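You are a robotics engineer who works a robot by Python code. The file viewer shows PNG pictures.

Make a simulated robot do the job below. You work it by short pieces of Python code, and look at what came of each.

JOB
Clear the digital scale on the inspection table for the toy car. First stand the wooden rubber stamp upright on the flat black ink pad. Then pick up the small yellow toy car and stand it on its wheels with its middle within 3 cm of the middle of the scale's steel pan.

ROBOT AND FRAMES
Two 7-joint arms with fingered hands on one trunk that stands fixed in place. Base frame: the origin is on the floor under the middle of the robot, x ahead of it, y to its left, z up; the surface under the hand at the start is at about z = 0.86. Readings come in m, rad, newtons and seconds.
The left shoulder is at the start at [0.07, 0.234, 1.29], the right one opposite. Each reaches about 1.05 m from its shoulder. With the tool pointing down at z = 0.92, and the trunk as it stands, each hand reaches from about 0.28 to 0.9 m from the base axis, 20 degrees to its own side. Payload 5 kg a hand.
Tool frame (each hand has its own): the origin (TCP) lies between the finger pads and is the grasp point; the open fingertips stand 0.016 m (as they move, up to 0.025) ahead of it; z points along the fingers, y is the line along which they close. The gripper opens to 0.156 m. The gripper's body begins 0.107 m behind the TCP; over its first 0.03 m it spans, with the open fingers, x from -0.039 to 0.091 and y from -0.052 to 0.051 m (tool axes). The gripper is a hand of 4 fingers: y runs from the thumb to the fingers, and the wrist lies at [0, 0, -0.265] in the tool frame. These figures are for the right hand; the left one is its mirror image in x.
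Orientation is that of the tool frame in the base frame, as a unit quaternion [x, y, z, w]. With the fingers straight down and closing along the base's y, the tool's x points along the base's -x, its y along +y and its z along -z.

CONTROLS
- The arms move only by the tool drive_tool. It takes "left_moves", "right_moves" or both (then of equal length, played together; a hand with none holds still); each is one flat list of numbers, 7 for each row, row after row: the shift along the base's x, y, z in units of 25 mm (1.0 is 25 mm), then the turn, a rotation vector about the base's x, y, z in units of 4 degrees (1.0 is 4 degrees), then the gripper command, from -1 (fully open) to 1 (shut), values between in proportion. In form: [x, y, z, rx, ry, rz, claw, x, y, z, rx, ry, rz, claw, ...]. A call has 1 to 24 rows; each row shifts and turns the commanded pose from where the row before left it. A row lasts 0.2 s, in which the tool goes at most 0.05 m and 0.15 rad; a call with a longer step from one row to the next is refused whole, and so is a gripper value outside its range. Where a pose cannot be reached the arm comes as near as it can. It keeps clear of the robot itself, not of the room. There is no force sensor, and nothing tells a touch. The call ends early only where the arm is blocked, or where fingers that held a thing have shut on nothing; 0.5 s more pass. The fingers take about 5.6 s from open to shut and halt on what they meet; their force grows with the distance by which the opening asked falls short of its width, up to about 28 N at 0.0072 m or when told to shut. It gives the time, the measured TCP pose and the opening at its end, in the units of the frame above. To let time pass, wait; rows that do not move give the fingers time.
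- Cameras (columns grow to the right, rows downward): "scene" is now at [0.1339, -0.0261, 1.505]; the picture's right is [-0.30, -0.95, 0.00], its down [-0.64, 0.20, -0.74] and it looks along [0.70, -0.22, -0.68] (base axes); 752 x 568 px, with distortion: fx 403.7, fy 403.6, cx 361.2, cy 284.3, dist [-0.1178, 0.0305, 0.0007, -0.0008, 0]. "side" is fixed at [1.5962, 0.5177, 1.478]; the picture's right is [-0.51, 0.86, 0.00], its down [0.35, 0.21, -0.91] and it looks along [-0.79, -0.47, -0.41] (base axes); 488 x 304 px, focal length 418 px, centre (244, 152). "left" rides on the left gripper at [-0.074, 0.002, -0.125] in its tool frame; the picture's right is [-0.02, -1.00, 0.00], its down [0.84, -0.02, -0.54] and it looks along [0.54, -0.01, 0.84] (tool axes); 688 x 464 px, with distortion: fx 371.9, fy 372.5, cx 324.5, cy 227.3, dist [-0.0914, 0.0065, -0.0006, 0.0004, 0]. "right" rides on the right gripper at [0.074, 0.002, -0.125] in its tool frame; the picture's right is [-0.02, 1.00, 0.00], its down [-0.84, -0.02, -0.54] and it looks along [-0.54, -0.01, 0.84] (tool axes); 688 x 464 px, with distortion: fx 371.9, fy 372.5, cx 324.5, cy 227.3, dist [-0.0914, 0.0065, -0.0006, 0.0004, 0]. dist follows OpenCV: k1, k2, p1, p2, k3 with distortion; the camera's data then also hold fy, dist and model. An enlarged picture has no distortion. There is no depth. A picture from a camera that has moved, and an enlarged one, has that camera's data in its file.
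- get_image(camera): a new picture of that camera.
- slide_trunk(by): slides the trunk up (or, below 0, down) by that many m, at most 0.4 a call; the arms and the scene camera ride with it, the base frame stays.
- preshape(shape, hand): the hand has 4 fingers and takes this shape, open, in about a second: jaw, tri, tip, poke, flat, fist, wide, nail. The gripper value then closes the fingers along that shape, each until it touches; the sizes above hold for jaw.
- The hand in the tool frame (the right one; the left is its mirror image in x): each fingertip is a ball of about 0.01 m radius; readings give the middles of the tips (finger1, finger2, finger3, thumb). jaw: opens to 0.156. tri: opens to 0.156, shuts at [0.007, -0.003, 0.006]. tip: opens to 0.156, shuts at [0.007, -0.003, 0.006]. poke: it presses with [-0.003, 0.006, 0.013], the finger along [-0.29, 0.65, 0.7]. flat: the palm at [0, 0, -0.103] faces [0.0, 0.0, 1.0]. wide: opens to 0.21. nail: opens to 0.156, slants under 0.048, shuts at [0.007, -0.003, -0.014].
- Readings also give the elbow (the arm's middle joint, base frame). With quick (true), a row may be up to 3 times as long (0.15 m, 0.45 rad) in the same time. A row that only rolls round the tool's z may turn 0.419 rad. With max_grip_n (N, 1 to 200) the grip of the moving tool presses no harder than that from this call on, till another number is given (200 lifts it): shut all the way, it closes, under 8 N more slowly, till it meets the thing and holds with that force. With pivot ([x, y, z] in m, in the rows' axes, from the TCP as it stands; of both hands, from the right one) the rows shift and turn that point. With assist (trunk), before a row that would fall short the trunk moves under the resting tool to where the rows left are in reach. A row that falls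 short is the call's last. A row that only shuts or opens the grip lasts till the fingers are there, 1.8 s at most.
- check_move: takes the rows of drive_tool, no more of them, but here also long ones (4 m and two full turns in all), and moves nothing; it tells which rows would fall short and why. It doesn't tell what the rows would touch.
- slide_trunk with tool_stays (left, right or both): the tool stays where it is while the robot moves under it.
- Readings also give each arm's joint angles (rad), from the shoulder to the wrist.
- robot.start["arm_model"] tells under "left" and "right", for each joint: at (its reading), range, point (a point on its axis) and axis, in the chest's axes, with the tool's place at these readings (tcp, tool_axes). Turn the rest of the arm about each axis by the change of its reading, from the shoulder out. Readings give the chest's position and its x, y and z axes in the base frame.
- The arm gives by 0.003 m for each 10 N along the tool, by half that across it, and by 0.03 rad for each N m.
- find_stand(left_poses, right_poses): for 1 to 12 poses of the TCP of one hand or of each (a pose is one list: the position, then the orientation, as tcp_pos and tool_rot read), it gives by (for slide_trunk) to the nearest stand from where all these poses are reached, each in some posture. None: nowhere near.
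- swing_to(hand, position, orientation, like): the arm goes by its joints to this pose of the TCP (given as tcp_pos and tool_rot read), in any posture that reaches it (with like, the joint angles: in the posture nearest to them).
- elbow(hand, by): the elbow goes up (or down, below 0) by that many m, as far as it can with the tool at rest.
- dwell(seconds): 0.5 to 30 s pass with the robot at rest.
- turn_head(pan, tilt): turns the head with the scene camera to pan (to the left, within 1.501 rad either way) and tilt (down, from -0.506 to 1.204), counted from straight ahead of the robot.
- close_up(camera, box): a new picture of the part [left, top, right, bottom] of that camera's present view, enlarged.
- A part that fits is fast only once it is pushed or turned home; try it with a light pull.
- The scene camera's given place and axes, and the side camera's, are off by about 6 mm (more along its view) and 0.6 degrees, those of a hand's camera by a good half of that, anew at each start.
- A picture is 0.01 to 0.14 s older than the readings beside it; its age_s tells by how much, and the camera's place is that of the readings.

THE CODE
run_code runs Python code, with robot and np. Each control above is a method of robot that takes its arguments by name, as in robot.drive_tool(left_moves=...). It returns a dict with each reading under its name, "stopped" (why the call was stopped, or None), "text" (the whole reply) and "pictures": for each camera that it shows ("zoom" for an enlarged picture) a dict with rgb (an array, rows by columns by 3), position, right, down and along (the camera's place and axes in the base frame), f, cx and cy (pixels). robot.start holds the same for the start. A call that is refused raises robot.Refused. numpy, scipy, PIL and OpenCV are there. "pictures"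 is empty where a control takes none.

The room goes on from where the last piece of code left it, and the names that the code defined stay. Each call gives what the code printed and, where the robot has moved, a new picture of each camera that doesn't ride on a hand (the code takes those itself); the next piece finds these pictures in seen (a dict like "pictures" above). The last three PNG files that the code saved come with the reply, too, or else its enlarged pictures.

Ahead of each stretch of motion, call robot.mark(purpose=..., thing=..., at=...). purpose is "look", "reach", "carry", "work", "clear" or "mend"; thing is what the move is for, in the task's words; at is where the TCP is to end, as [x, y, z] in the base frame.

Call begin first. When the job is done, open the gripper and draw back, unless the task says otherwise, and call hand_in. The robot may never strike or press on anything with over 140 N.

Request:
begin()

```text
The code runs in /workdir/runs/start0.
time: 0.0
left_tcp_pos: [0.5642, 0.155, 1.1254]
left_tool_rot: [0.0, 1.0, 0.0, 0.001]
left_width: 0.1558
left_shape: jaw
left_fingertips: [[-0.0224, 0.0881, 0.0068], [0.0221, 0.0878, 0.0061], [0.0216, -0.088, 0.0057], [-0.0219, -0.0879, 0.0061]]
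left_joint angles: [1.272, 0.801, -0.974, 1.728, -1.73, 1.972, -0.738]
left_elbow: [0.3273, 0.4682, 1.23]
right_tcp_pos: [0.6356, -0.4318, 1.2094]
right_tool_rot: [0.0, 1.0, 0.0, 0.0]
right_width: 0.1559
right_shape: jaw
right_fingertips: [[0.0218, 0.0873, 0.0064], [-0.023, 0.087, 0.0062], [-0.0217, -0.0872, 0.0057], [0.0223, -0.0866, 0.0061]]
right_joint angles: [-0.445, 2.4, 0.182, 1.337, -0.754, 1.419, 1.543]
right_elbow: [0.2118, -0.4688, 1.5158]
trunk travel left (down, up): [-0.676, 0.264]
chest position: [0.0007, 0.0002, 1.2895]
chest axes: [[1.0, 0.0, -0.0002], [0.0, 1.0, 0.0001], [0.0002, -0.0001, 1.0]]
head pan, tilt: [-0.302, 0.74]
at 0 s; pictures: scene, side
```

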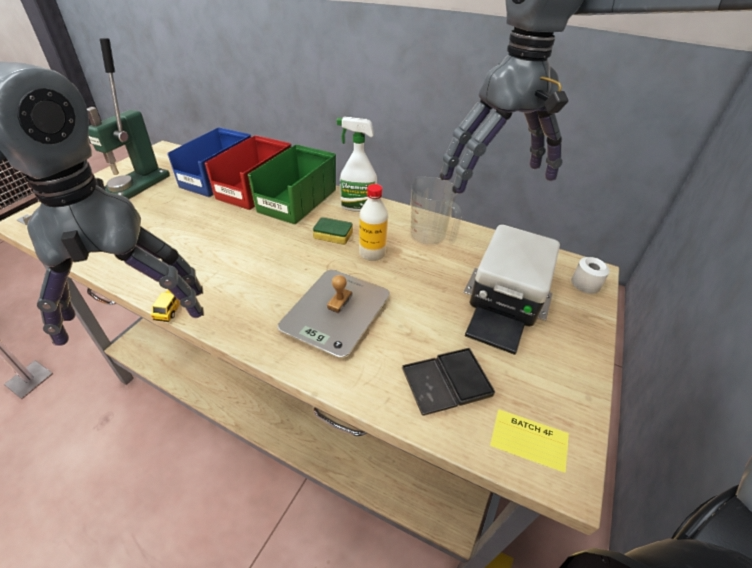

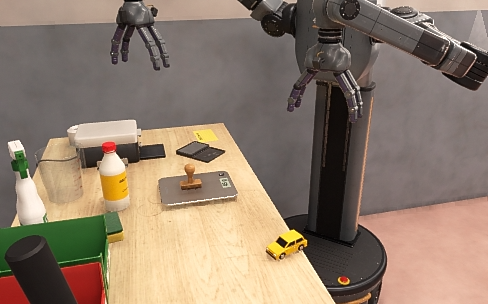

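```python
from PIL import Image
import cv2
print(robot.start.keys())
for k,p in robot.start['pictures'].items():
    print(k,{a:b for a,b in p.items() if a!='rgb'})
Z={}
def cu(name,cam,box):
    r=robot.close_up(camera=cam,box=box); p=r['pictures']['zoom']; Z[name]=p
    Image.fromarray(p['rgb']).save(name+'.png'); print(name,p['rgb'].shape,{a:b for a,b in p.items() if a!='rgb'})
    return p
cu('s_scale','scene',[270,255,400,365])
cu('s_pad','scene',[390,300,540,420])
cu('s_car','scene',[120,270,220,345])
```

```text
dict_keys(['stopped', 'text', 'time', 'left_tcp_pos', 'left_tool_rot', 'left_width', 'left_shape', 'left_fingertips', 'left_joint angles', 'left_elbow', 'right_tcp_pos', 'right_tool_rot', 'right_width', 'right_shape', 'right_fingertips', 'right_joint angles', 'right_elbow', 'trunk travel left (down, up)', 'chest position', 'chest axes', 'head pan, tilt', 'pictures', 'arm_model'])
scene {'position': array([ 0.1339, -0.0261,  1.505 ]), 'right': array([-0.2967, -0.955 ,  0.    ]), 'down': array([-0.6446,  0.2003, -0.7378]), 'along': array([ 0.7046, -0.2189, -0.675 ]), 'f': 403.7, 'cx': 361.2, 'cy': 284.3, 'fy': 403.6, 'dist': array([-0.1178,  0.0305,  0.0007, -0.0008,  0.    ]), 'model': 'radial', 'age_s': 0.032}
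right {'position': array([ 0.56  , -0.4322,  1.3332]), 'right': array([ 0.0227,  0.9997, -0.0013]), 'down': array([ 0.8387, -0.0183,  0.5443]), 'along': array([ 0.5441, -0.0134, -0.8389]), 'f': 371.9, 'cx': 324.5, 'cy': 227.3, 'fy': 372.5, 'dist': array([-0.0914,  0.0065, -0.0006,  0.0004,  0.    ]), 'model': 'radial', 'age_s': 0.045}
left {'position': array([0.6395, 0.1559, 1.2501]), 'right': array([ 2.260e-02, -9.997e-01, -3.000e-04]), 'down': array([-0.839 , -0.0192,  0.5438]), 'along': array([-0.5437, -0.012 , -0.8392]), 'f': 371.9, 'cx': 324.5, 'cy': 227.3, 'fy': 372.5, 'dist': array([-0.0914,  0.0065, -0.0006,  0.0004,  0.    ]), 'model': 'radial', 'age_s': 0.039}
side {'position': array([1.5962, 0.5177, 1.478 ]), 'right': array([-0.5099,  0.8602,  0.    ]), 'down': array([ 0.3513,  0.2082, -0.9128]), 'along': array([-0.7852, -0.4655, -0.4083]), 'f': 417.6, 'cx': 244.0, 'cy': 152.0, 'age_s': 0.037}
s_scale (567, 752, 3) {'position': array([ 0.1339, -0.0261,  1.505 ]), 'right': array([-0.2967, -0.955 ,  0.    ]), 'down': array([-0.6446,  0.2003, -0.7378]), 'along': array([ 0.7046, -0.2189, -0.675 ]), 'f': 2062.6, 'cx': 511.6, 'cy': 150.5, 'age_s': 0.032}
s_pad (567, 752, 3) {'position': array([ 0.1339, -0.0261,  1.505 ]), 'right': array([-0.2967, -0.955 ,  0.    ]), 'down': array([-0.6446,  0.2003, -0.7378]), 'along': array([ 0.7046, -0.2189, -0.675 ]), 'f': 1831.9, 'cx': -110.7, 'cy': -71.2, 'age_s': 0.032}
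s_car (567, 752, 3) {'position': array([ 0.1339, -0.0261,  1.505 ]), 'right': array([-0.2967, -0.955 ,  0.    ]), 'down': array([-0.6446,  0.2003, -0.7378]), 'along': array([ 0.7046, -0.2189, -0.675 ]), 'f': 2796.6, 'cx': 1743.4, 'cy': 116.3, 'age_s': 0.032}
at 0 s; pictures: s_scale.png, s_pad.png, s_car.png
```

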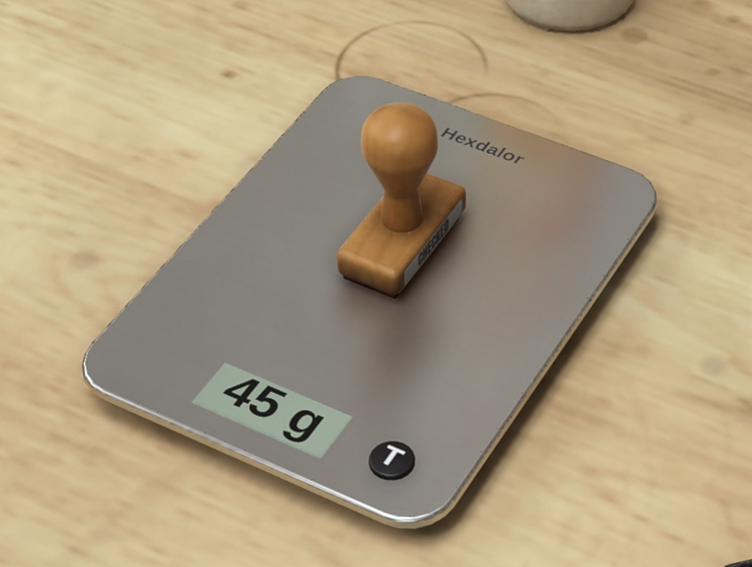

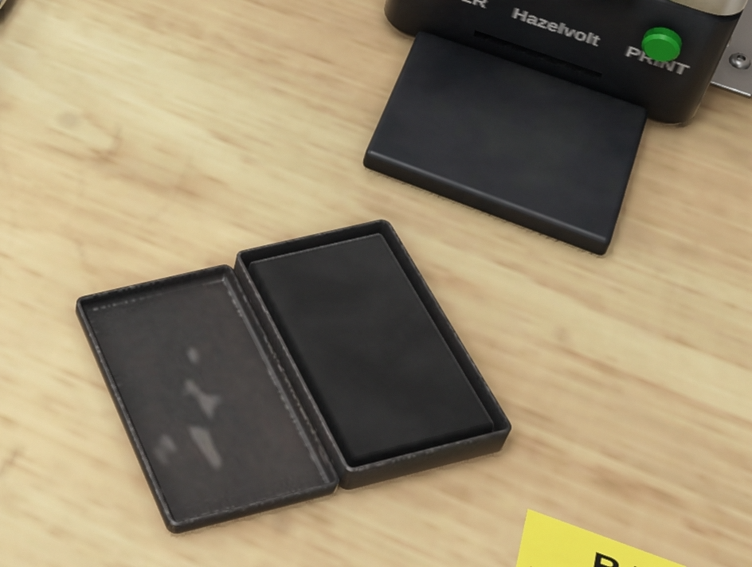

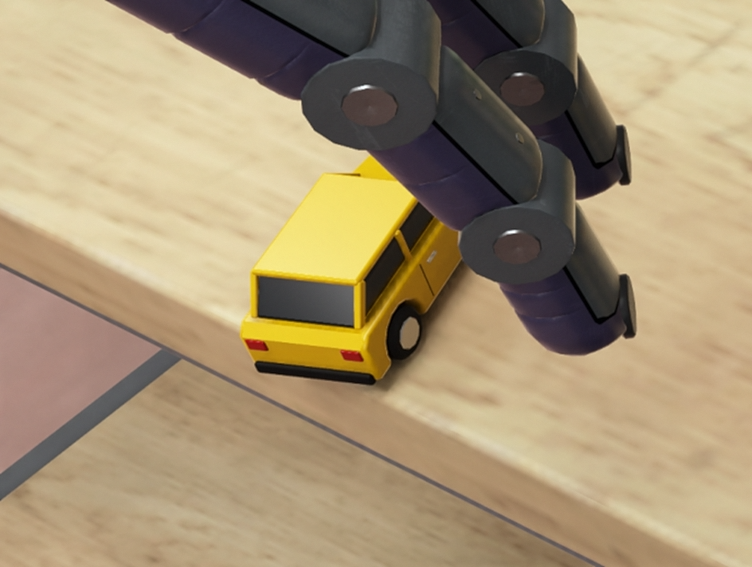

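```python
cu('d_scale','side',[153,150,243,212])
cu('d_pad','side',[160,125,240,175])
cu('d_car','side',[250,218,325,268])
```

```text
d_scale (304, 488, 3) {'position': array([1.5962, 0.5177, 1.478 ]), 'right': array([-0.5099,  0.8602,  0.    ]), 'down': array([ 0.3513,  0.2082, -0.9128]), 'along': array([-0.7852, -0.4655, -0.4083]), 'f': 2047.7, 'cx': 469.5, 'cy': 9.8, 'age_s': 0.037}
d_pad (304, 488, 3) {'position': array([1.5962, 0.5177, 1.478 ]), 'right': array([-0.5099,  0.8602,  0.    ]), 'down': array([ 0.3513,  0.2082, -0.9128]), 'along': array([-0.7852, -0.4655, -0.4083]), 'f': 2539.1, 'cx': 511.5, 'cy': 164.2, 'age_s': 0.037}
d_car (304, 488, 3) {'position': array([1.5962, 0.5177, 1.478 ]), 'right': array([-0.5099,  0.8602,  0.    ]), 'down': array([ 0.3513,  0.2082, -0.9128]), 'along': array([-0.7852, -0.4655, -0.4083]), 'f': 2539.1, 'cx': -20.5, 'cy': -401.3, 'age_s': 0.037}
at 0 s; pictures: d_scale.png, d_pad.png, d_car.png
```

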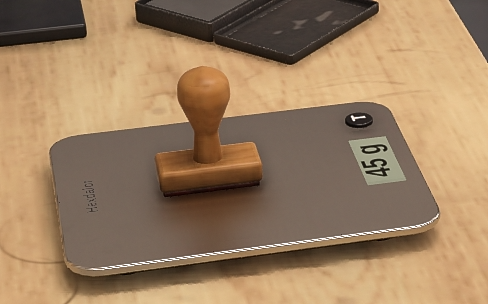

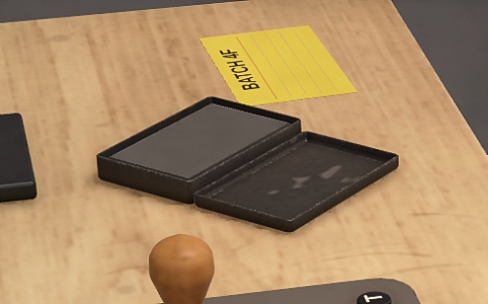

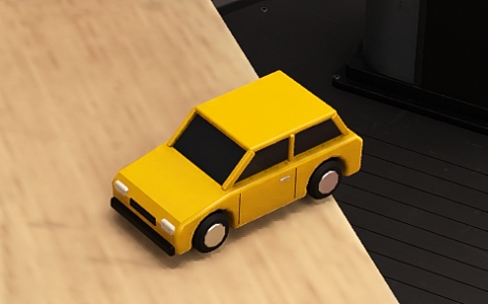

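```python
def gi(name,cam):
    r=robot.get_image(camera=cam); p=r['pictures'][cam]; Z[name]=p
    Image.fromarray(p['rgb']).save(name+'.png'); print(name,p['rgb'].shape,{a:b for a,b in p.items() if a!='rgb'})
    return p
gi('L0','left');gi('R0','right')
print(robot.start['arm_model'])
```

```text
L0 (464, 688, 3) {'position': array([0.6395, 0.1559, 1.2501]), 'right': array([ 2.260e-02, -9.997e-01, -3.000e-04]), 'down': array([-0.839 , -0.0192,  0.5438]), 'along': array([-0.5437, -0.012 , -0.8392]), 'f': 371.9, 'cx': 324.5, 'cy': 227.3, 'fy': 372.5, 'dist': array([-0.0914,  0.0065, -0.0006,  0.0004,  0.    ]), 'model': 'radial', 'age_s': 0.039}
R0 (464, 688, 3) {'position': array([ 0.56  , -0.4322,  1.3332]), 'right': array([ 0.0227,  0.9997, -0.0013]), 'down': array([ 0.8387, -0.0183,  0.5443]), 'along': array([ 0.5441, -0.0134, -0.8389]), 'f': 371.9, 'cx': 324.5, 'cy': 227.3, 'fy': 372.5, 'dist': array([-0.0914,  0.0065, -0.0006,  0.0004,  0.    ]), 'model': 'radial', 'age_s': 0.045}
{'left': {'at': [1.27182, 0.80163, -0.9732, 1.72823, -1.72945, 1.9717, -0.73897], 'range': [[-1.15192, 2.96706], [-0.40143, 2.56563], [-2.56563, 2.56563], [0.03491, 2.51327], [-2.86234, 2.86234], [-2.00713, 2.00713], [-3.00197, 3.00197]], 'point': [[0.0698, 0.1571, 0.0001], [0.0698, 0.2337, 0.0001], [0.1398, 0.3094, -0.0215], [0.3274, 0.4673, -0.06], [0.4366, 0.3956, -0.012], [0.5646, 0.1544, 0.1002], [0.5646, 0.1544, 0.0452]], 'axis': [[0.0, -1.0, 0.0001], [0.2944, 0.0001, 0.9557], [-0.6646, -0.7185, 0.2048], [0.1429, -0.3913, -0.9091], [-0.62, 0.6805, -0.3904], [0.7392, 0.6735, 0.0001], [-0.0003, 0.0001, 1.0]], 'slides': [False, False, False, False, False, False, False], 'tcp': [0.5647, 0.1543, -0.1644], 'tool_axes': [[-1.0, 0.0, -0.0003], [0.0, 1.0, -0.0001], [0.0003, -0.0001, -1.0]]},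 'right': {'at': [-0.44576, 2.40053, 0.18099, 1.33692, -0.75416, 1.4186, 1.54339], 'range': [[-1.15192, 2.96706], [-0.40143, 2.56563], [-2.56563, 2.56563], [0.03491, 2.51327], [-2.86234, 2.86234], [-2.00713, 2.00713], [-3.00197, 3.00197]], 'point': [[0.0698, -0.1569, 0.0001], [0.0698, -0.2335, 0.0001], [0.1033, -0.3046, 0.0703], [0.2124, -0.4663, 0.2238], [0.349, -0.4926, 0.2269], [0.6348, -0.4326, 0.1834], [0.6348, -0.4326, 0.1284]], 'axis': [[0.0, -1.0, 0.0001], [-0.9023, 0.0, 0.431], [0.318, -0.675, 0.6658], [0.1237, 0.7258, 0.6767], [0.9881, -0.0272, -0.1515], [0.0275, 0.9996, -0.0001], [0.0002, -0.0001, -1.0]], 'slides': [False, False, False, False, False, False, False], 'tcp': [0.6349, -0.4326, -0.0812], 'tool_axes': [[-1.0, 0.0001, -0.0002], [0.0001, 1.0, -0.0001], [0.0002, -0.0001, -1.0]]}}
at 0 s; pictures: L0.png, R0.png
```

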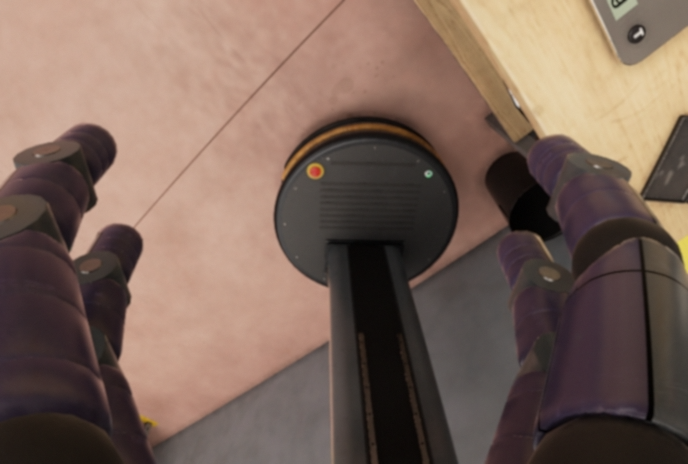

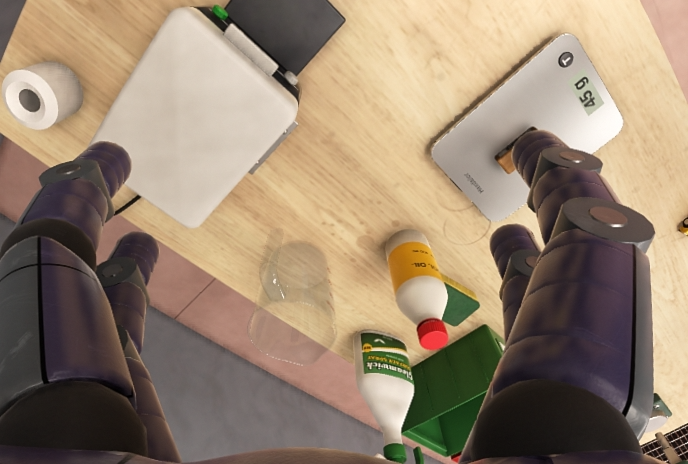

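```python
from scipy.spatial.transform import Rotation as Rot
np.set_printoptions(precision=4,suppress=True)
def ray(p,u,v):
    if isinstance(p,str): p=Z[p]
    if 'dist' in p and p['dist'] is not None:
        K=np.array([[p['f'],0,p['cx']],[0,p.get('fy',p['f']),p['cy']],[0,0,1]])
        x,y=cv2.undistortPointsIter(np.array([[[u,v]]],float),K,np.array(p['dist'],float),None,None,(3,100,1e-9))[0,0]
    else:
        x,y=(u-p['cx'])/p['f'],(v-p['cy'])/p['f']
    d=np.array(p['along'])+x*np.array(p['right'])+y*np.array(p['down'])
    return np.array(p['position']),d/np.linalg.norm(d)
def proj(p,X):
    if isinstance(p,str): p=Z[p]
    d=np.array(X)-p['position']; z=d@p['along']; x=d@p['right']/z; y=d@p['down']/z
    if 'dist' in p:
        k1,k2,p1,p2,k3=p['dist']; r2=x*x+y*y; s=1+k1*r2+k2*r2*r2
        x,y=x*s+2*p1*x*y+p2*(r2+2*x*x), y*s+p1*(r2+2*y*y)+2*p2*x*y
    return np.array([p['cx']+p['f']*x,p['cy']+p.get('fy',p['f'])*y])
def tri(*obs):
    A=np.zeros((3,3));b=np.zeros(3);R=[ray(*o) for o in obs]
    for o,d in R:
        M=np.eye(3)-np.outer(d,d);A+=M;b+=M@o
    X=np.linalg.solve(A,b)
    return X,np.array([np.linalg.norm(np.cross(X-o,d)) for o,d in R])
def onz(p,u,v,z):
    o,d=ray(p,u,v);return o+d*(z-o[2])/d[2]
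print('knob',tri(('s_scale',399,141),('d_scale',203.5,92)))
print('T',tri(('s_scale',392,457),('d_scale',358.5,119)), tri(('s_scale',392,457),('d_scale',358.5,119),('R0',566,59),('L0',637,34)))
print('T R,L',tri(('R0',566,59),('L0',637,34)), tri(('R0',566,59),('s_scale',392,457)), tri(('R0',566,59),('d_scale',358.5,119)))
for a,b in [((225,363),(367,186)),((352,417),(349,141)),((321,458),(386,136)),((192,402),(406,180))]:
    print('disp',tri(('s_scale',*a),('d_scale',*b)))
for a,b in [((238,252),(192,181)),((387,220),(97,154)),((511,427),(211,97)),((349,470),(300,119))]:
    print('pad rim',tri(('s_pad',*a),('d_pad',*b)))
print('paper',tri(('s_pad',528,510),('d_pad',241,106)))
for a,b in [((251,271),(336,112)),((360,282),(280,70)),((323,175),(249,151))]:
    print('roof',tri(('s_car',*a),('d_car',*b)))
```

```text
knob (array([ 0.7442, -0.1685,  0.9397]), array([0.0014, 0.0014]))
T (array([ 0.6325, -0.134 ,  0.8815]), array([0.0017, 0.0017])) (array([ 0.6278, -0.1404,  0.8787]), array([0.0091, 0.0011, 0.0078, 0.0036]))
T R,L (array([ 0.6258, -0.1472,  0.8755]), array([0.0006, 0.0006])) (array([ 0.6316, -0.1379,  0.8712]), array([0.0077, 0.0077])) (array([ 0.6238, -0.1445,  0.8747]), array([0.0025, 0.0025]))
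disp (array([ 0.7007, -0.0825,  0.88  ]), array([0.002, 0.002]))
disp (array([ 0.6579, -0.1243,  0.8799]), array([0.0017, 0.0017]))
disp (array([ 0.641 , -0.1078,  0.8803]), array([0.0016, 0.0016]))
disp (array([ 0.6835, -0.0658,  0.8807]), array([0.0019, 0.0019]))
pad rim (array([ 0.5522, -0.3127,  0.8758]), array([0.001, 0.001]))
pad rim (array([ 0.5498, -0.3831,  0.8752]), array([0.0019, 0.0019]))
pad rim (array([ 0.4436, -0.3799,  0.8742]), array([0.0017, 0.0017]))
pad rim (array([ 0.4456, -0.3106,  0.8748]), array([0.0025, 0.0025]))
paper (array([ 0.4173, -0.3761,  0.8589]), array([0.0027, 0.0027]))
roof (array([0.8318, 0.2259, 0.9019]), array([0.0024, 0.0024]))
roof (array([0.8172, 0.1951, 0.9017]), array([0.0017, 0.0017]))
roof (array([0.8707, 0.2078, 0.9015]), array([0.0026, 0.0026]))
at 0 s; pictures: none, as the robot has not moved
```

```python
cu('R_scale','right',[400,20,688,230])
cu('L_scale','left',[560,0,688,86])
cu('L_pad','left',[500,100,688,280])
```

```text
R_scale (459, 688, 3) {'position': array([ 0.56  , -0.4322,  1.3332]), 'right': array([ 0.0227,  0.9997, -0.0013]), 'down': array([ 0.8387, -0.0183,  0.5443]), 'along': array([ 0.5441, -0.0134, -0.8389]), 'f': 705.7, 'cx': -125.8, 'cy': 452.4, 'age_s': 0.045}
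L_scale (459, 688, 3) {'position': array([0.6395, 0.1559, 1.2501]), 'right': array([ 0.0226, -0.9997, -0.0003]), 'down': array([-0.839 , -0.0192,  0.5438]), 'along': array([-0.5437, -0.012 , -0.8392]), 'f': 1463.6, 'cx': -977.2, 'cy': 1040.9, 'age_s': 0.039}
L_pad (459, 688, 3) {'position': array([0.6395, 0.1559, 1.2501]), 'right': array([ 0.0226, -0.9997, -0.0003]), 'down': array([-0.839 , -0.0192,  0.5438]), 'along': array([-0.5437, -0.012 , -0.8392]), 'f': 847.3, 'cx': -289.2, 'cy': 324.7, 'age_s': 0.039}
at 0 s; pictures: R_scale.png, L_scale.png, L_pad.png
```

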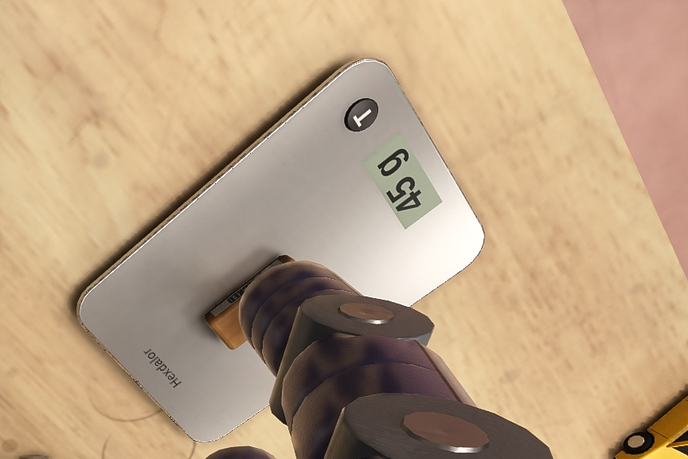

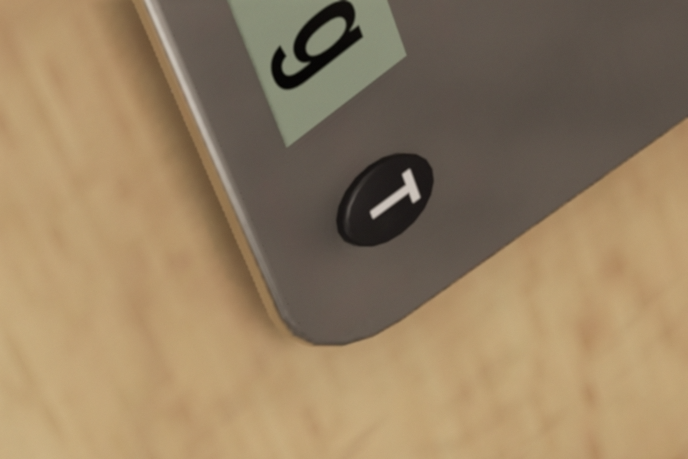

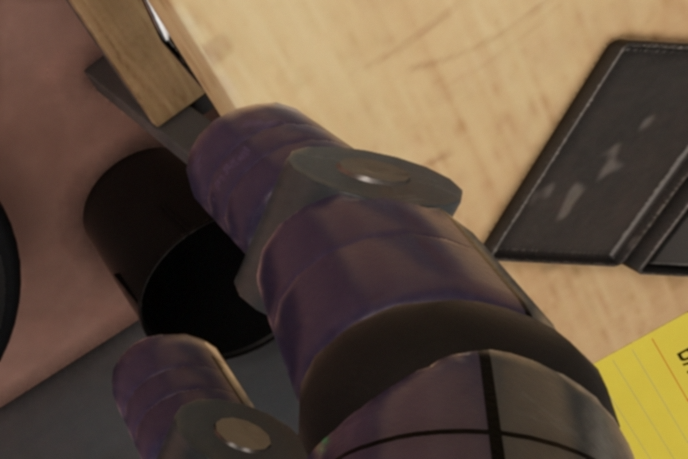

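```python
st=robot.start
tips={}
for h in ['left','right']:
    R=Rot.from_quat(st[h+'_tool_rot'])
    tips[h]=R.apply(np.array(st[h+'_fingertips']))+st[h+'_tcp_pos']
def overlay(name,pts,rad=0.01,out=None,scale=1):
    p=Z[name];im=np.ascontiguousarray(p['rgb'].copy())
    if scale!=1: im=cv2.resize(im,None,fx=scale,fy=scale,interpolation=cv2.INTER_CUBIC)
    for X in pts:
        u,v=proj(p,X);z=(np.array(X)-p['position'])@p['along']
        if z<0.01: continue
        cv2.circle(im,(int(round(u*scale)),int(round(v*scale))),max(1,int(round(p['f']*rad/z*scale))),(0,255,0),1)
    Image.fromarray(im).save((out or name)+'.png')
cu('s_rh','scene',[430,100,580,205]);overlay('s_rh',tips['right'])
cu('s_lh','scene',[20,230,220,360]);overlay('s_lh',tips['left'])
cu('d_lh','side',[275,65,375,128]);overlay('d_lh',tips['left'],scale=1.5)
for n,h in [('s_rh','right'),('s_lh','left'),('d_lh','left')]:
    print(n,[proj(n,X) for X in tips[h]])
```

```text
s_rh (567, 752, 3) {'position': array([ 0.1339, -0.0261,  1.505 ]), 'right': array([-0.2967, -0.955 ,  0.    ]), 'down': array([-0.6446,  0.2003, -0.7378]), 'along': array([ 0.7046, -0.2189, -0.675 ]), 'f': 1860.6, 'cx': -320.2, 'cy': 919.7, 'age_s': 0.032}
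s_lh (567, 752, 3) {'position': array([ 0.1339, -0.0261,  1.505 ]), 'right': array([-0.2967, -0.955 ,  0.    ]), 'down': array([-0.6446,  0.2003, -0.7378]), 'along': array([ 0.7046, -0.2189, -0.675 ]), 'f': 1338.9, 'cx': 1226.6, 'cy': 245.7, 'age_s': 0.032}
d_lh (304, 488, 3) {'position': array([1.5962, 0.5177, 1.478 ]), 'right': array([-0.5099,  0.8602,  0.    ]), 'down': array([ 0.3513,  0.2082, -0.9128]), 'along': array([-0.7852, -0.4655, -0.4083]), 'f': 2015.2, 'cx': -146.9, 'cy': 419.8, 'age_s': 0.037}
s_rh [array([171.609 , 462.5129]), array([109.9022, 400.7621]), array([542.7858, 334.7241]), array([619.5862, 389.3904])]
s_lh [array([220.4373, 366.917 ]), array([192.1511, 451.8943]), array([693.3409, 345.9167]), array([691.617 , 273.7682])]
d_lh [array([379.1004, 261.5338]), array([403.4948, 236.8165]), array([107.7398, 186.7308]), array([ 76.5483, 207.1531])]
at 0 s; pictures: s_rh.png, s_lh.png, d_lh.png
```

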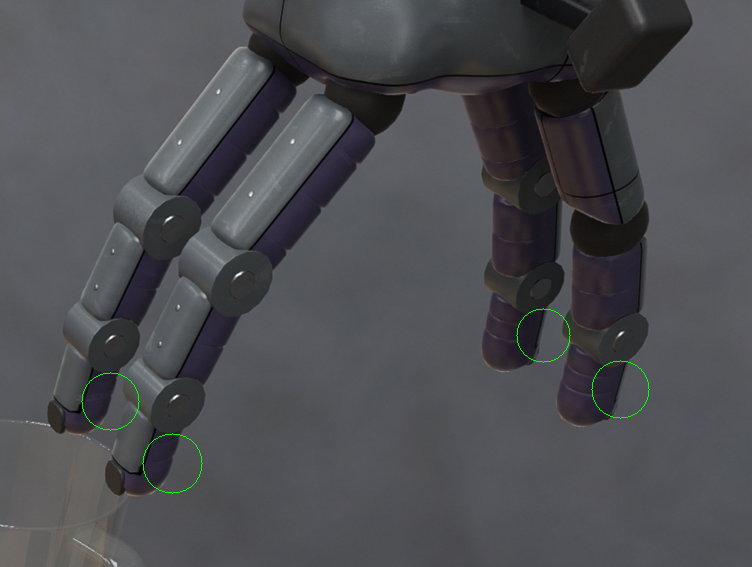

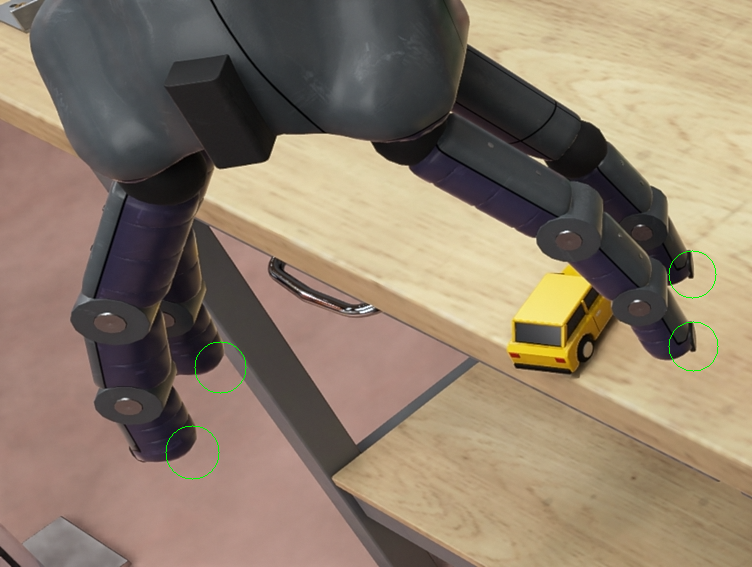

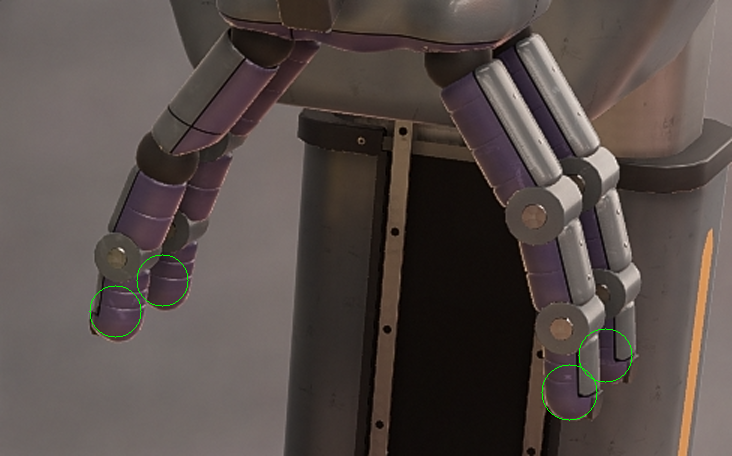

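```python
from scipy.optimize import least_squares
cu('d_rh','side',[95,25,185,80]);overlay('d_rh',tips['right'],scale=1.5)
print([proj('d_rh',X) for X in tips['right']])
overlay('R0',tips['right'],out='R0o',scale=1.5);overlay('L0',tips['left'],out='L0o',scale=1.5)
def camof(n): return {'s':'scene','d':'side','L':'left','R':'right'}[n[0]]
cams=['scene','side','left','right']
off={c:np.zeros(6) for c in cams}
def corr(n,o=None):
    p=dict(Z[n]);o=off[camof(n)] if o is None else o
    M=np.array([p['right'],p['down'],p['along']]).T
    p['position']=p['position']+M@o[:3]
    M2=M@Rot.from_rotvec(o[3:]).as_matrix()
    p['right'],p['down'],p['along']=M2.T
    return p
known=[]
for X,uv in zip(tips['right'],[(137,467),(78,405),(509,344),(585,397)]): known.append((X,'s_rh',uv,0.0012))
for X,uv in zip(tips['left'],[(197,349),(167,433),(668,333),(667,261)]): known.append((X,'s_lh',uv,0.0012))
for X,uv in zip(tips['left'],[(569,394),(606,357),(163,284),(117,315)]): known.append((X,'d_lh',np.array(uv)/1.5,0.0012))
P={
'knob':[('s_scale',399,141),('d_scale',203.5,92)],
'T':[('s_scale',392,457),('d_scale',358.5,119),('R_scale',362,116),('L_scale',391,199)],
'd1':[('s_scale',225,363),('d_scale',367,186),('R_scale',405,229)],
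'd2':[('s_scale',352,417),('d_scale',349,141),('R_scale',362,163),('L_scale',406,55)],
'd3':[('s_scale',321,458),('d_scale',386,136),('R_scale',397,134),('L_scale',287,146)],
'd4':[('s_scale',192,402),('d_scale',406,180),('R_scale',442,201)],
'p1':[('s_pad',238,252),('d_pad',192,181)],
'p2':[('s_pad',387,220),('d_pad',97,154)],
'p3':[('s_pad',511,427),('d_pad',211,97)],
'p4':[('s_pad',349,470),('d_pad',300,119)],
'lid1':[('s_pad',78,299),('d_pad',291,221),('L_pad',617,42)],
'paper':[('s_pad',528,510),('d_pad',241,106)],
'r1':[('s_car',251,271),('d_car',336,112)],
'r2':[('s_car',360,282),('d_car',280,70)],
'r3':[('s_car',323,175),('d_car',249,151)],
}
def BA():
    names=list(P)
    X0=np.array([tri(*P[n])[0] for n in names])
    def res(x):
        o={c:x[6*i:6*i+6] for i,c in enumerate(cams)};Xs=x[24:].reshape(-1,3);r=[];C={}
        def g(n):
            if n not in C: C[n]=corr(n,o[camof(n)])
            return C[n]
        for c in cams:
            k=1 if c in('scene','side') else 0.55
            r+=list(o[c]/(k*np.array([.005,.005,.008,.008,.008,.008])))
        for X,n,uv,s in known:
            p=g(n);z=(X-p['position'])@p['along'];r+=list((proj(p,X)-uv)*z/p['f']/s)
        for nm,X in zip(names,Xs):
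            for n,u,v in P[nm]:
                p=g(n);z=(X-p['position'])@p['along'];r+=list((proj(p,X)-(u,v))*z/p['f']/(0.0008 if n[0] in 'sd' else 0.0013))
        return np.array(r)
    s=least_squares(res,np.r_[np.zeros(24),X0.ravel()],x_scale=0.01)
    for i,c in enumerate(cams): off[c]=s.x[6*i:6*i+6];print(c,off[c])
    print('rms',np.sqrt(np.mean(s.fun**2)),np.abs(s.fun).max())
    W=dict(zip(names,s.x[24:].reshape(-1,3)))
    for n in W: print(n,W[n])
    return W
W=BA()
```

```text
d_rh (304, 488, 3) {'position': array([1.5962, 0.5177, 1.478 ]), 'right': array([-0.5099,  0.8602,  0.    ]), 'down': array([ 0.3513,  0.2082, -0.9128]), 'along': array([-0.7852, -0.4655, -0.4083]), 'f': 2264.4, 'cx': 807.9, 'cy': 691.5, 'age_s': 0.037}
[array([383.681 , 209.3616]), array([329.9091, 223.8833]), array([105.6559, 189.4241]), array([161.3945, 177.2712])]
scene [ 0.0072  0.0028 -0.0046  0.0009  0.0064 -0.0103]
side [ 0.0014 -0.0012 -0.0053  0.0005 -0.0031  0.0053]
left [-0.0016  0.001   0.0002 -0.0032  0.0037 -0.0016]
right [ 0.0009  0.0003 -0.003   0.0004  0.0014  0.0015]
rms 0.4854021862462925 1.9049915707736134
knob [ 0.7381 -0.1787  0.9378]
T [ 0.6255 -0.1447  0.8789]
d1 [ 0.6937 -0.0925  0.8767]
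d2 [ 0.6515 -0.1349  0.8772]
d3 [ 0.6347 -0.1184  0.8771]
d4 [ 0.6764 -0.0758  0.8772]
p1 [ 0.5456 -0.3245  0.8746]
p2 [ 0.5434 -0.3955  0.8747]
p3 [ 0.4366 -0.3922  0.8737]
p4 [ 0.4384 -0.3224  0.8738]
lid1 [ 0.5478 -0.2524  0.8661]
paper [ 0.4101 -0.3886  0.8582]
r1 [0.8248 0.2185 0.8952]
r2 [0.8102 0.1874 0.8953]
r3 [0.864  0.2002 0.8949]
at 0 s; pictures: d_rh.png, R0o.png, L0o.png
```

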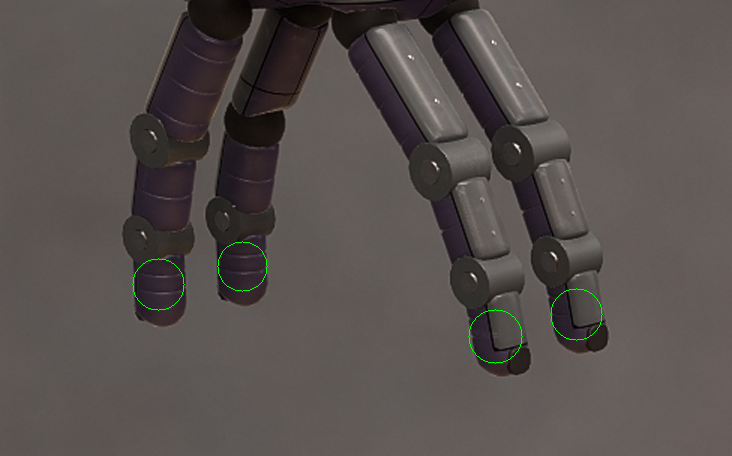

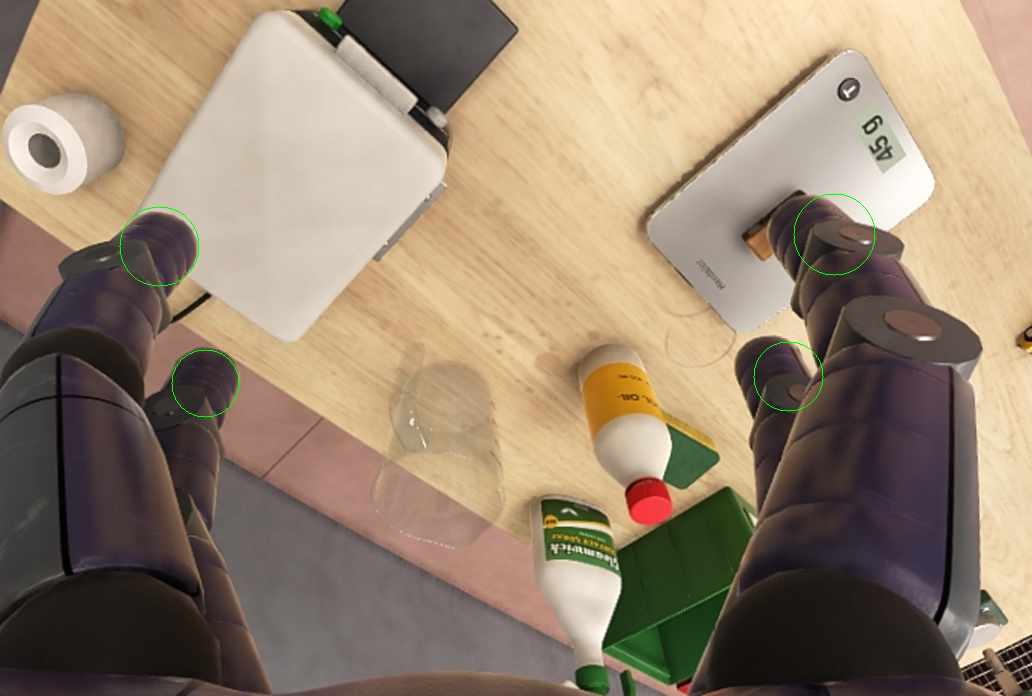

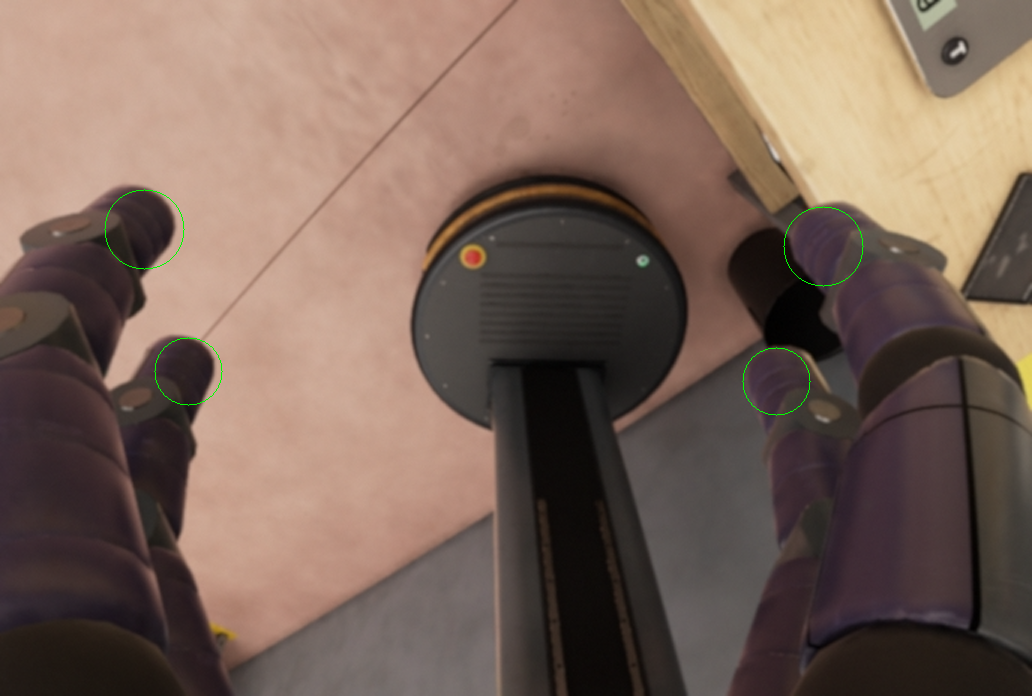

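```python
for X,uv in zip(tips['right'],[(579,329),(500,351),(161,302),(243,281)]): known.append((X,'d_rh',np.array(uv)/1.5,0.0012))
for X,uv in zip(tips['right'],[(807,231),(768,369),(207,380),(160,249)]): known.append((X,'R0',np.array(uv)/1.5,0.0008))
for X,uv in zip(tips['left'],[(134,225),(181,368),(783,380),(831,243)]): known.append((X,'L0',np.array(uv)/1.5,0.0008))
P['wheel_fr']=[('R_scale',635,441),('R0',1026/1.5,343/1.5)]
del P['wheel_fr']
W=BA()
def T(*obs): return tri(*[(corr(n),u,v) for n,u,v in obs])
def O(n,u,v,z): return onz(corr(n),u,v,z)
for n,cam,box in [('d_stamp','side',[165,157,220,195]),('s_stamp','scene',[310,270,370,318]),('d_car2','side',[260,224,314,264])]:
    p=cu(n,cam,box)
    if cam=='side': Image.fromarray(p['rgb']).resize((976,608),Image.BICUBIC).save(n+'.png')
```

```text
scene [ 0.0069  0.0043 -0.0043  0.0033  0.0064 -0.0094]
side [ 0.0007 -0.0015 -0.0029  0.001  -0.0022  0.0071]
left [-0.0013  0.0003  0.0035 -0.0017  0.0074  0.0004]
right [ 0.0038  0.0012 -0.0062  0.0009 -0.004   0.0018]
rms 0.5318198600354377 1.9670833790681799
knob [ 0.7375 -0.1782  0.9392]
T [ 0.6252 -0.144   0.8804]
d1 [ 0.6934 -0.0921  0.8781]
d2 [ 0.6511 -0.1343  0.8787]
d3 [ 0.6344 -0.1179  0.8785]
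d4 [ 0.6762 -0.0754  0.8786]
p1 [ 0.5452 -0.3234  0.8762]
p2 [ 0.543  -0.3941  0.8764]
p3 [ 0.4364 -0.3907  0.8754]
p4 [ 0.4382 -0.3211  0.8753]
lid1 [ 0.5477 -0.2515  0.8675]
paper [ 0.4099 -0.3871  0.8599]
r1 [0.825  0.2182 0.8964]
r2 [0.8104 0.1871 0.8965]
r3 [0.8642 0.1999 0.8962]
d_stamp (304, 488, 3) {'position': array([1.5962, 0.5177, 1.478 ]), 'right': array([-0.5099,  0.8602,  0.    ]), 'down': array([ 0.3513,  0.2082, -0.9128]), 'along': array([-0.7852, -0.4655, -0.4083]), 'f': 3340.9, 'cx': 656.0, 'cy': -40.0, 'age_s': 0.037}
s_stamp (567, 752, 3) {'position': array([ 0.1339, -0.0261,  1.505 ]), 'right': array([-0.2967, -0.955 ,  0.    ]), 'down': array([-0.6446,  0.2003, -0.7378]), 'along': array([ 0.7046, -0.2189, -0.675 ]), 'f': 4752.0, 'cx': 626.1, 'cy': 168.9, 'age_s': 0.032}
d_car2 (304, 488, 3) {'position': array([1.5962, 0.5177, 1.478 ]), 'right': array([-0.5099,  0.8602,  0.    ]), 'down': array([ 0.3513,  0.2082, -0.9128]), 'along': array([-0.7852, -0.4655, -0.4083]), 'f': 3173.9, 'cx': -82.8, 'cy': -547.2, 'age_s': 0.037}
at 0 s; pictures: d_stamp.png, s_stamp.png, d_car2.png
```

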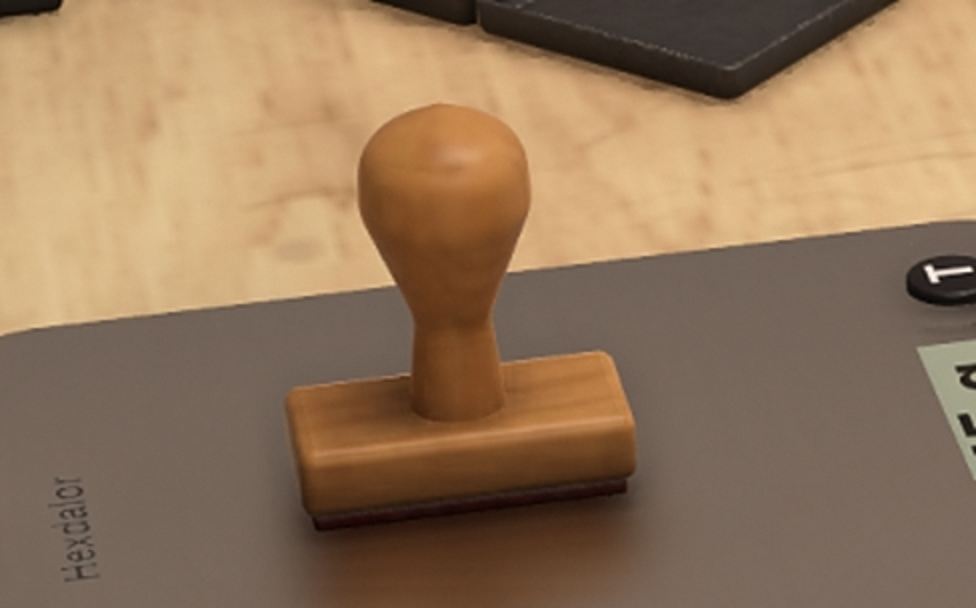

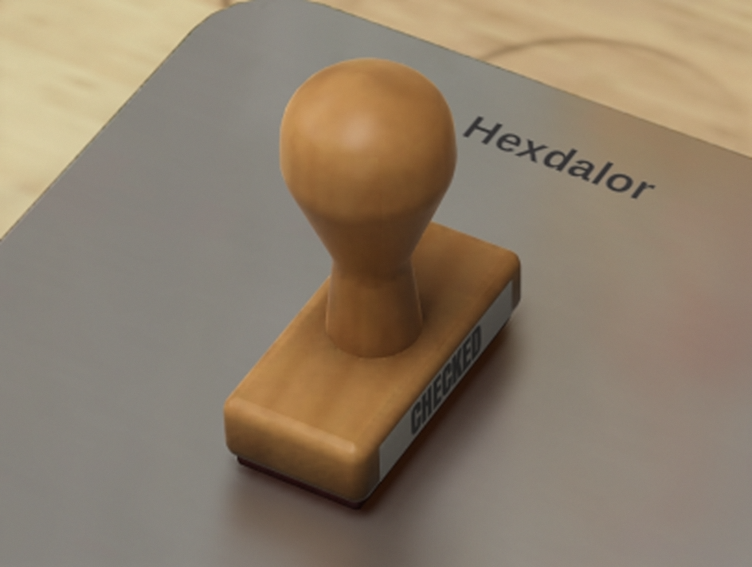

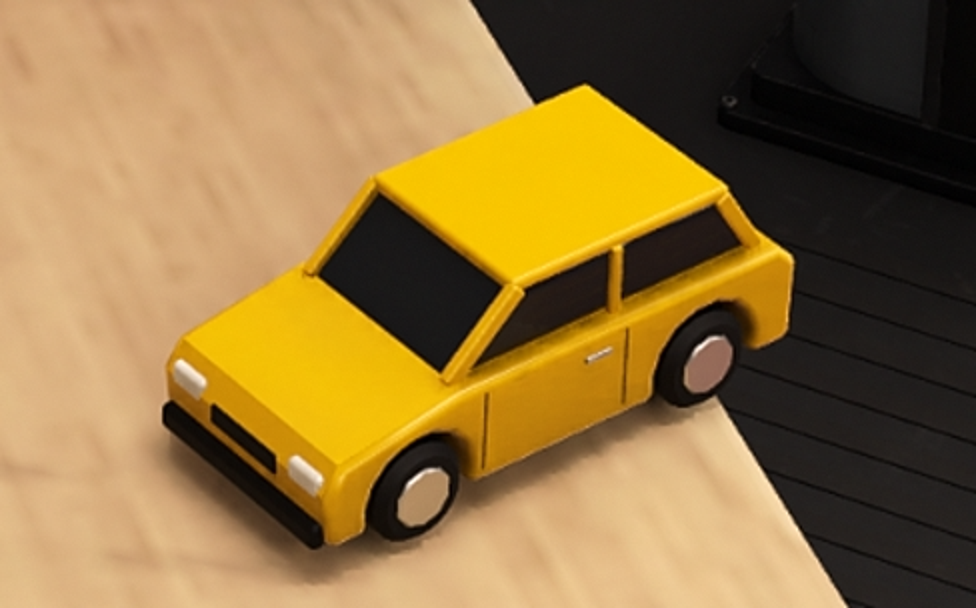

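```python
kn=T(('s_stamp',368,143),('d_stamp',222,93));print('knob',kn, 'dia',178/4752*((kn[0]-Z['s_stamp']['position'])@Z['s_stamp']['along']),86/3340.9*((kn[0]-Z['d_stamp']['position'])@Z['d_stamp']['along']))
# heights along the stamp axis
for z in [0.8785,0.882,0.895,0.898,0.915,0.93,0.94,0.95,0.955]:
    print(z,proj(corr('d_stamp'),[*kn[0][:2],z])*2,proj(corr('s_stamp'),[*kn[0][:2],z]))
a=O('d_stamp',316/2,530/2,0.8785);b=O('d_stamp',627/2,491/2,0.8785);c=O('s_stamp',238,463,0.8785);d=O('s_stamp',359,510,0.8785)
print('rubber',a,b,c,d,np.linalg.norm(a-b),np.linalg.norm(c-d),np.degrees(np.arctan2(*(a-b)[1::-1])))
print('corner',T(('d_stamp',627/2,491/2),('s_stamp',238,463)))
for s_,d_ in [((226,405),(633,423)),((368,455),(606,352)),((520,256),(287,392))]:
    print(T(('s_stamp',*s_),('d_stamp',d_[0]/2,d_[1]/2)))
# pan edges
def line(a,b): return np.cross([*a[:2],1],[*b[:2],1])
def X2(l,m): x=np.cross(l,m);return x[:2]/x[2]
E=[((88,348),(325,88)),((372,78),(635,170)),((652,208),(447,505)),((385,517),(100,387))]
Ls=[line(O('s_scale',*a,0.8785),O('s_scale',*b,0.8785)) for a,b in E]
Cs=np.array([X2(Ls[i],Ls[(i+1)%4]) for i in range(4)]);print('pan',Cs,Cs.mean(0),[np.linalg.norm(Cs[i]-Cs[i-1]) for i in range(4)])
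panC=Cs.mean(0)
# ink cushion
for s_,d_ in [((251,263),(190,178)),((381,234),(111,156)),((494,428),(213,105))]:
    print('cush',T(('s_pad',*s_),('d_pad',*d_)))
print('pad centre',np.mean([W[k] for k in ['p1','p2','p3','p4']],0))
# car
for n,uv in [('FL',(512,282)),('FR',(374,178)),('RR',(586,85)),('RL',(728,188))]:
    print('roof',n,O('d_car2',uv[0]/2,uv[1]/2,0.8965))
for n,uv,z in [('wFL',(424,497),0.868),('wRL',(709,363),0.868),('bumpL',(315,540),0.867),('bumpR',(165,415),0.867)]:
    print(n,O('d_car2',uv[0]/2,uv[1]/2,z))
for n,uv,z in [('wRR',(410,333),0.868),('rbL',(256,367),0.867),('rbR',(374,379),0.867)]:
    print(n,O('s_car',*uv,z))
print('wFR',O('R_scale',635,441,0.868))
print('edge',O('d_car2',470/2,0,0.86),O('d_car2',846/2,608/2,0.86),O('R_scale',565,0,0.86),O('R_scale',688,285,0.86))
Z['s0']=st['pictures']['scene'];Z['d0']=st['pictures']['side']
print('oil cap',T(('s0',375,188),('d0',108,144),('R0',433,335)))
print('spray top',T(('s0',357,121),('d0',15,143)))
print('printer', T(('s0',478,279),('d0',141,131)))
```

```text
knob (array([ 0.7376, -0.1784,  0.9398]), array([0., 0.])) dia 0.031472106709724036 0.03135148637036437
0.8785 [463.335  480.4622] [376.1595 387.7909]
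0.882 [462.2241 463.9463] [375.7052 374.4382]
0.895 [458.0754 402.2688] [373.9963 324.213 ]
0.898 [457.113  387.9606] [373.5971 312.4796]
0.915 [451.6231 306.3442] [371.2995 244.9516]
0.93 [446.7276 233.5635] [369.221 183.861]
0.94 [443.4366 184.6383] [367.8076 142.3227]
0.95 [440.1237 135.3855] [366.3716 100.1172]
0.955 [438.4589 110.6353] [365.6449  78.7593]
rubber [ 0.7662 -0.1906  0.8785] [ 0.7256 -0.1496  0.8785] [ 0.726  -0.1491  0.8785] [ 0.7082 -0.1673  0.8785] 0.057661940412754735 0.02545424390163884 -45.30780008367846
corner (array([ 0.7259, -0.1492,  0.8787]), array([0.0002, 0.0002]))
(array([ 0.726 , -0.1473,  0.8938]), array([0.0003, 0.0003]))
(array([ 0.7059, -0.1684,  0.8941]), array([0.0006, 0.0006]))
(array([ 0.7488, -0.2097,  0.894 ]), array([0.0002, 0.0002]))
pan [[ 0.8602 -0.1819]
 [ 0.7424 -0.3022]
 [ 0.5867 -0.1469]
 [ 0.7067 -0.03  ]] [ 0.724  -0.1653] [np.float64(0.21593533362383158), np.float64(0.16833994565869367), np.float64(0.21996386971270304), np.float64(0.16751825222927585)]
cush (array([ 0.54  , -0.328 ,  0.8745]), array([0.0001, 0.0001]))
cush (array([ 0.5377, -0.3885,  0.8746]), array([0.0003, 0.0003]))
cush (array([ 0.4399, -0.3864,  0.8719]), array([0.0001, 0.0001]))
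pad centre [ 0.4907 -0.3573  0.8758]
roof FL [0.8634 0.1995 0.8965]
roof FR [0.8498 0.1696 0.8965]
roof RR [0.8104 0.1877 0.8965]
roof RL [0.8248 0.2183 0.8965]
wFL [0.8832 0.1952 0.868 ]
wRL [0.8312 0.2194 0.868 ]
bumpL [0.8994 0.185  0.867 ]
bumpR [0.8841 0.1514 0.867 ]
wRR [0.815 0.181 0.868]
rbL [0.8144 0.2257 0.867 ]
rbR [0.7989 0.191  0.867 ]
wFR [0.8662 0.158  0.868 ]
edge [0.748  0.1391 0.86  ] [0.8658 0.257  0.86  ] [ 0.5702 -0.0367  0.86  ] [0.7422 0.1333 0.86  ]
oil cap (array([ 0.9034, -0.3114,  1.0498]), array([0.0028, 0.0028, 0.0044]))
spray top (array([ 1.1313, -0.3359,  1.1292]), array([0.0035, 0.0035]))
printer (array([ 0.6414, -0.4504,  0.9688]), array([0.0059, 0.0059]))
at 0 s; pictures: none, as the robot has not moved
```

```python
R_down=Rot.from_quat([0,1,0,0])
def Ryaw(deg): return Rot.from_euler('z',deg,degrees=True)*R_down
def gcmd(w): return float(np.clip(1-w/0.078,-1,1))
last=dict(st)
def pose(h): return np.array(last[h+'_tcp_pos']),Rot.from_quat(last[h+'_tool_rot'])
def bez(C,t):
    C=[np.array(c,float) for c in C]
    while len(C)>1: C=[(1-t)*a+t*b for a,b in zip(C[:-1],C[1:])]
    return C[0]
def ease(t): return 0.5-0.5*np.cos(np.pi*np.clip(t,0,1))
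def mkrows(C,R0,R1,n,g,rot=(0,1),prof=ease):
    ts=np.linspace(0,1,400);Pn=np.array([bez(C,t) for t in ts]);s=np.r_[0,np.cumsum(np.linalg.norm(np.diff(Pn,axis=0),axis=1))];s/=max(s[-1],1e-9)
    rv=(R1*R0.inv()).as_rotvec();rows=[];pp=Pn[0];pf=0
    for i in range(1,n+1):
        f=prof(i/n);p=np.array([np.interp(f,s,Pn[:,k]) for k in range(3)]);fr=ease((i/n-rot[0])/(rot[1]-rot[0]))
        rows.append([*((p-pp)/0.025),*(np.degrees(rv*(fr-pf))/4),g[i-1] if hasattr(g,'__len__') else g]);pp=p;pf=fr
    return np.array(rows)
def flat(r): return [float(x) for x in np.array(r).ravel()]
def show(r,h):
    print('t',r['time'],'stopped',r['stopped'])
    p,R=pose(h);print(h,p,'rot',np.degrees((R*R_down.inv()).as_rotvec()),'w',r[h+'_width'],'\ntips',np.array(r[h+'_fingertips']),'\nworld',R.apply(np.array(r[h+'_fingertips']))+p,'\nq',r[h+'_joint angles'],'elbow',r[h+'_elbow'],'chest',r['chest position'])
def go(**kw):
    global last
    r=robot.drive_tool(**{k:(flat(v) if k.endswith('moves') else v) for k,v in kw.items()});last=r
    for h in ['left','right']:
        if h+'_moves' in kw: show(r,h)
    return r
def ps(p,y): return [*map(float,p),*map(float,Ryaw(y).as_quat())]
print(robot.find_stand(left_poses=[ps([0.849,0.188,0.888],-25),ps([0.849,0.188,0.98],-25),ps([0.727,-0.168,0.906],-45)],right_poses=[ps([0.7375,-0.178,0.903],-45),ps([0.4907,-0.357,0.898],-2)])['text'])
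S=np.array([0.7375,-0.1784])
p,R=pose('right')
r1=mkrows([p,[0.70,-0.27,1.16],[*S,1.10],[*S,0.965]],R,Ryaw(-45),18,gcmd(0.048),rot=(0,0.85))
print(np.linalg.norm(r1[:,:3],axis=1).max()*0.025)
ex=[[0,0,-2.5,0,0,0,.4],[0,0,2.5,0,0,0,.4],[(0.4907-S[0])/.025,(-0.357-S[1])/.025,0,0,0,43/4,.4],[0,0,-2.7,0,0,0,.4]]
print(robot.check_move(right_moves=flat(np.r_[r1,ex]))['text'])
p,R=pose('left')
l1=mkrows([p,[0.75,0.18,1.10],[0.849,0.188,1.06],[0.849,0.188,0.95]],R,Ryaw(-25),16,gcmd(0.06))
ex=[[0,0,-2.5,0,0,0,.4],[0,0,3,0,0,0,.4],[(0.727-.849)/.025,(-0.168-.188)/.025,0,0,0,-5,.4],[0,0,-2.3,0,0,0,.4]]
print(robot.check_move(left_moves=flat(np.r_[l1,ex]))['text'])
```

```text
by: None
0.03461120444298001
right hand would fall short: row 13, 14, 15, 16, 17, 18, 19, 20 (row 13: joint 1, 2 at its end (1 is at the shoulder); short by 0.029 m and 0.052 rad; another posture of the arm reaches the last pose; with assist the robot looks for a place from which the rows are in reach)
right fingertips at the last pose, as now bent (base frame): [[0.471, -0.27, 0.891], [0.515, -0.272, 0.891], [0.509, -0.446, 0.891], [0.465, -0.444, 0.891]]
left hand would fall short: row 13, 14, 15, 16, 17, 18, 20 (row 13: joint 4 at its end (1 is at the shoulder); short by 0.005 m and 0.0 rad; another posture of the arm reaches the last pose; with assist the robot looks for a place from which the rows are in reach)
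left fingertips at the last pose, as now bent (base frame): [[0.805, -0.122, 0.899], [0.774, -0.091, 0.899], [0.65, -0.215, 0.899], [0.681, -0.247, 0.899]]
at 0 s; pictures: scene, side
```

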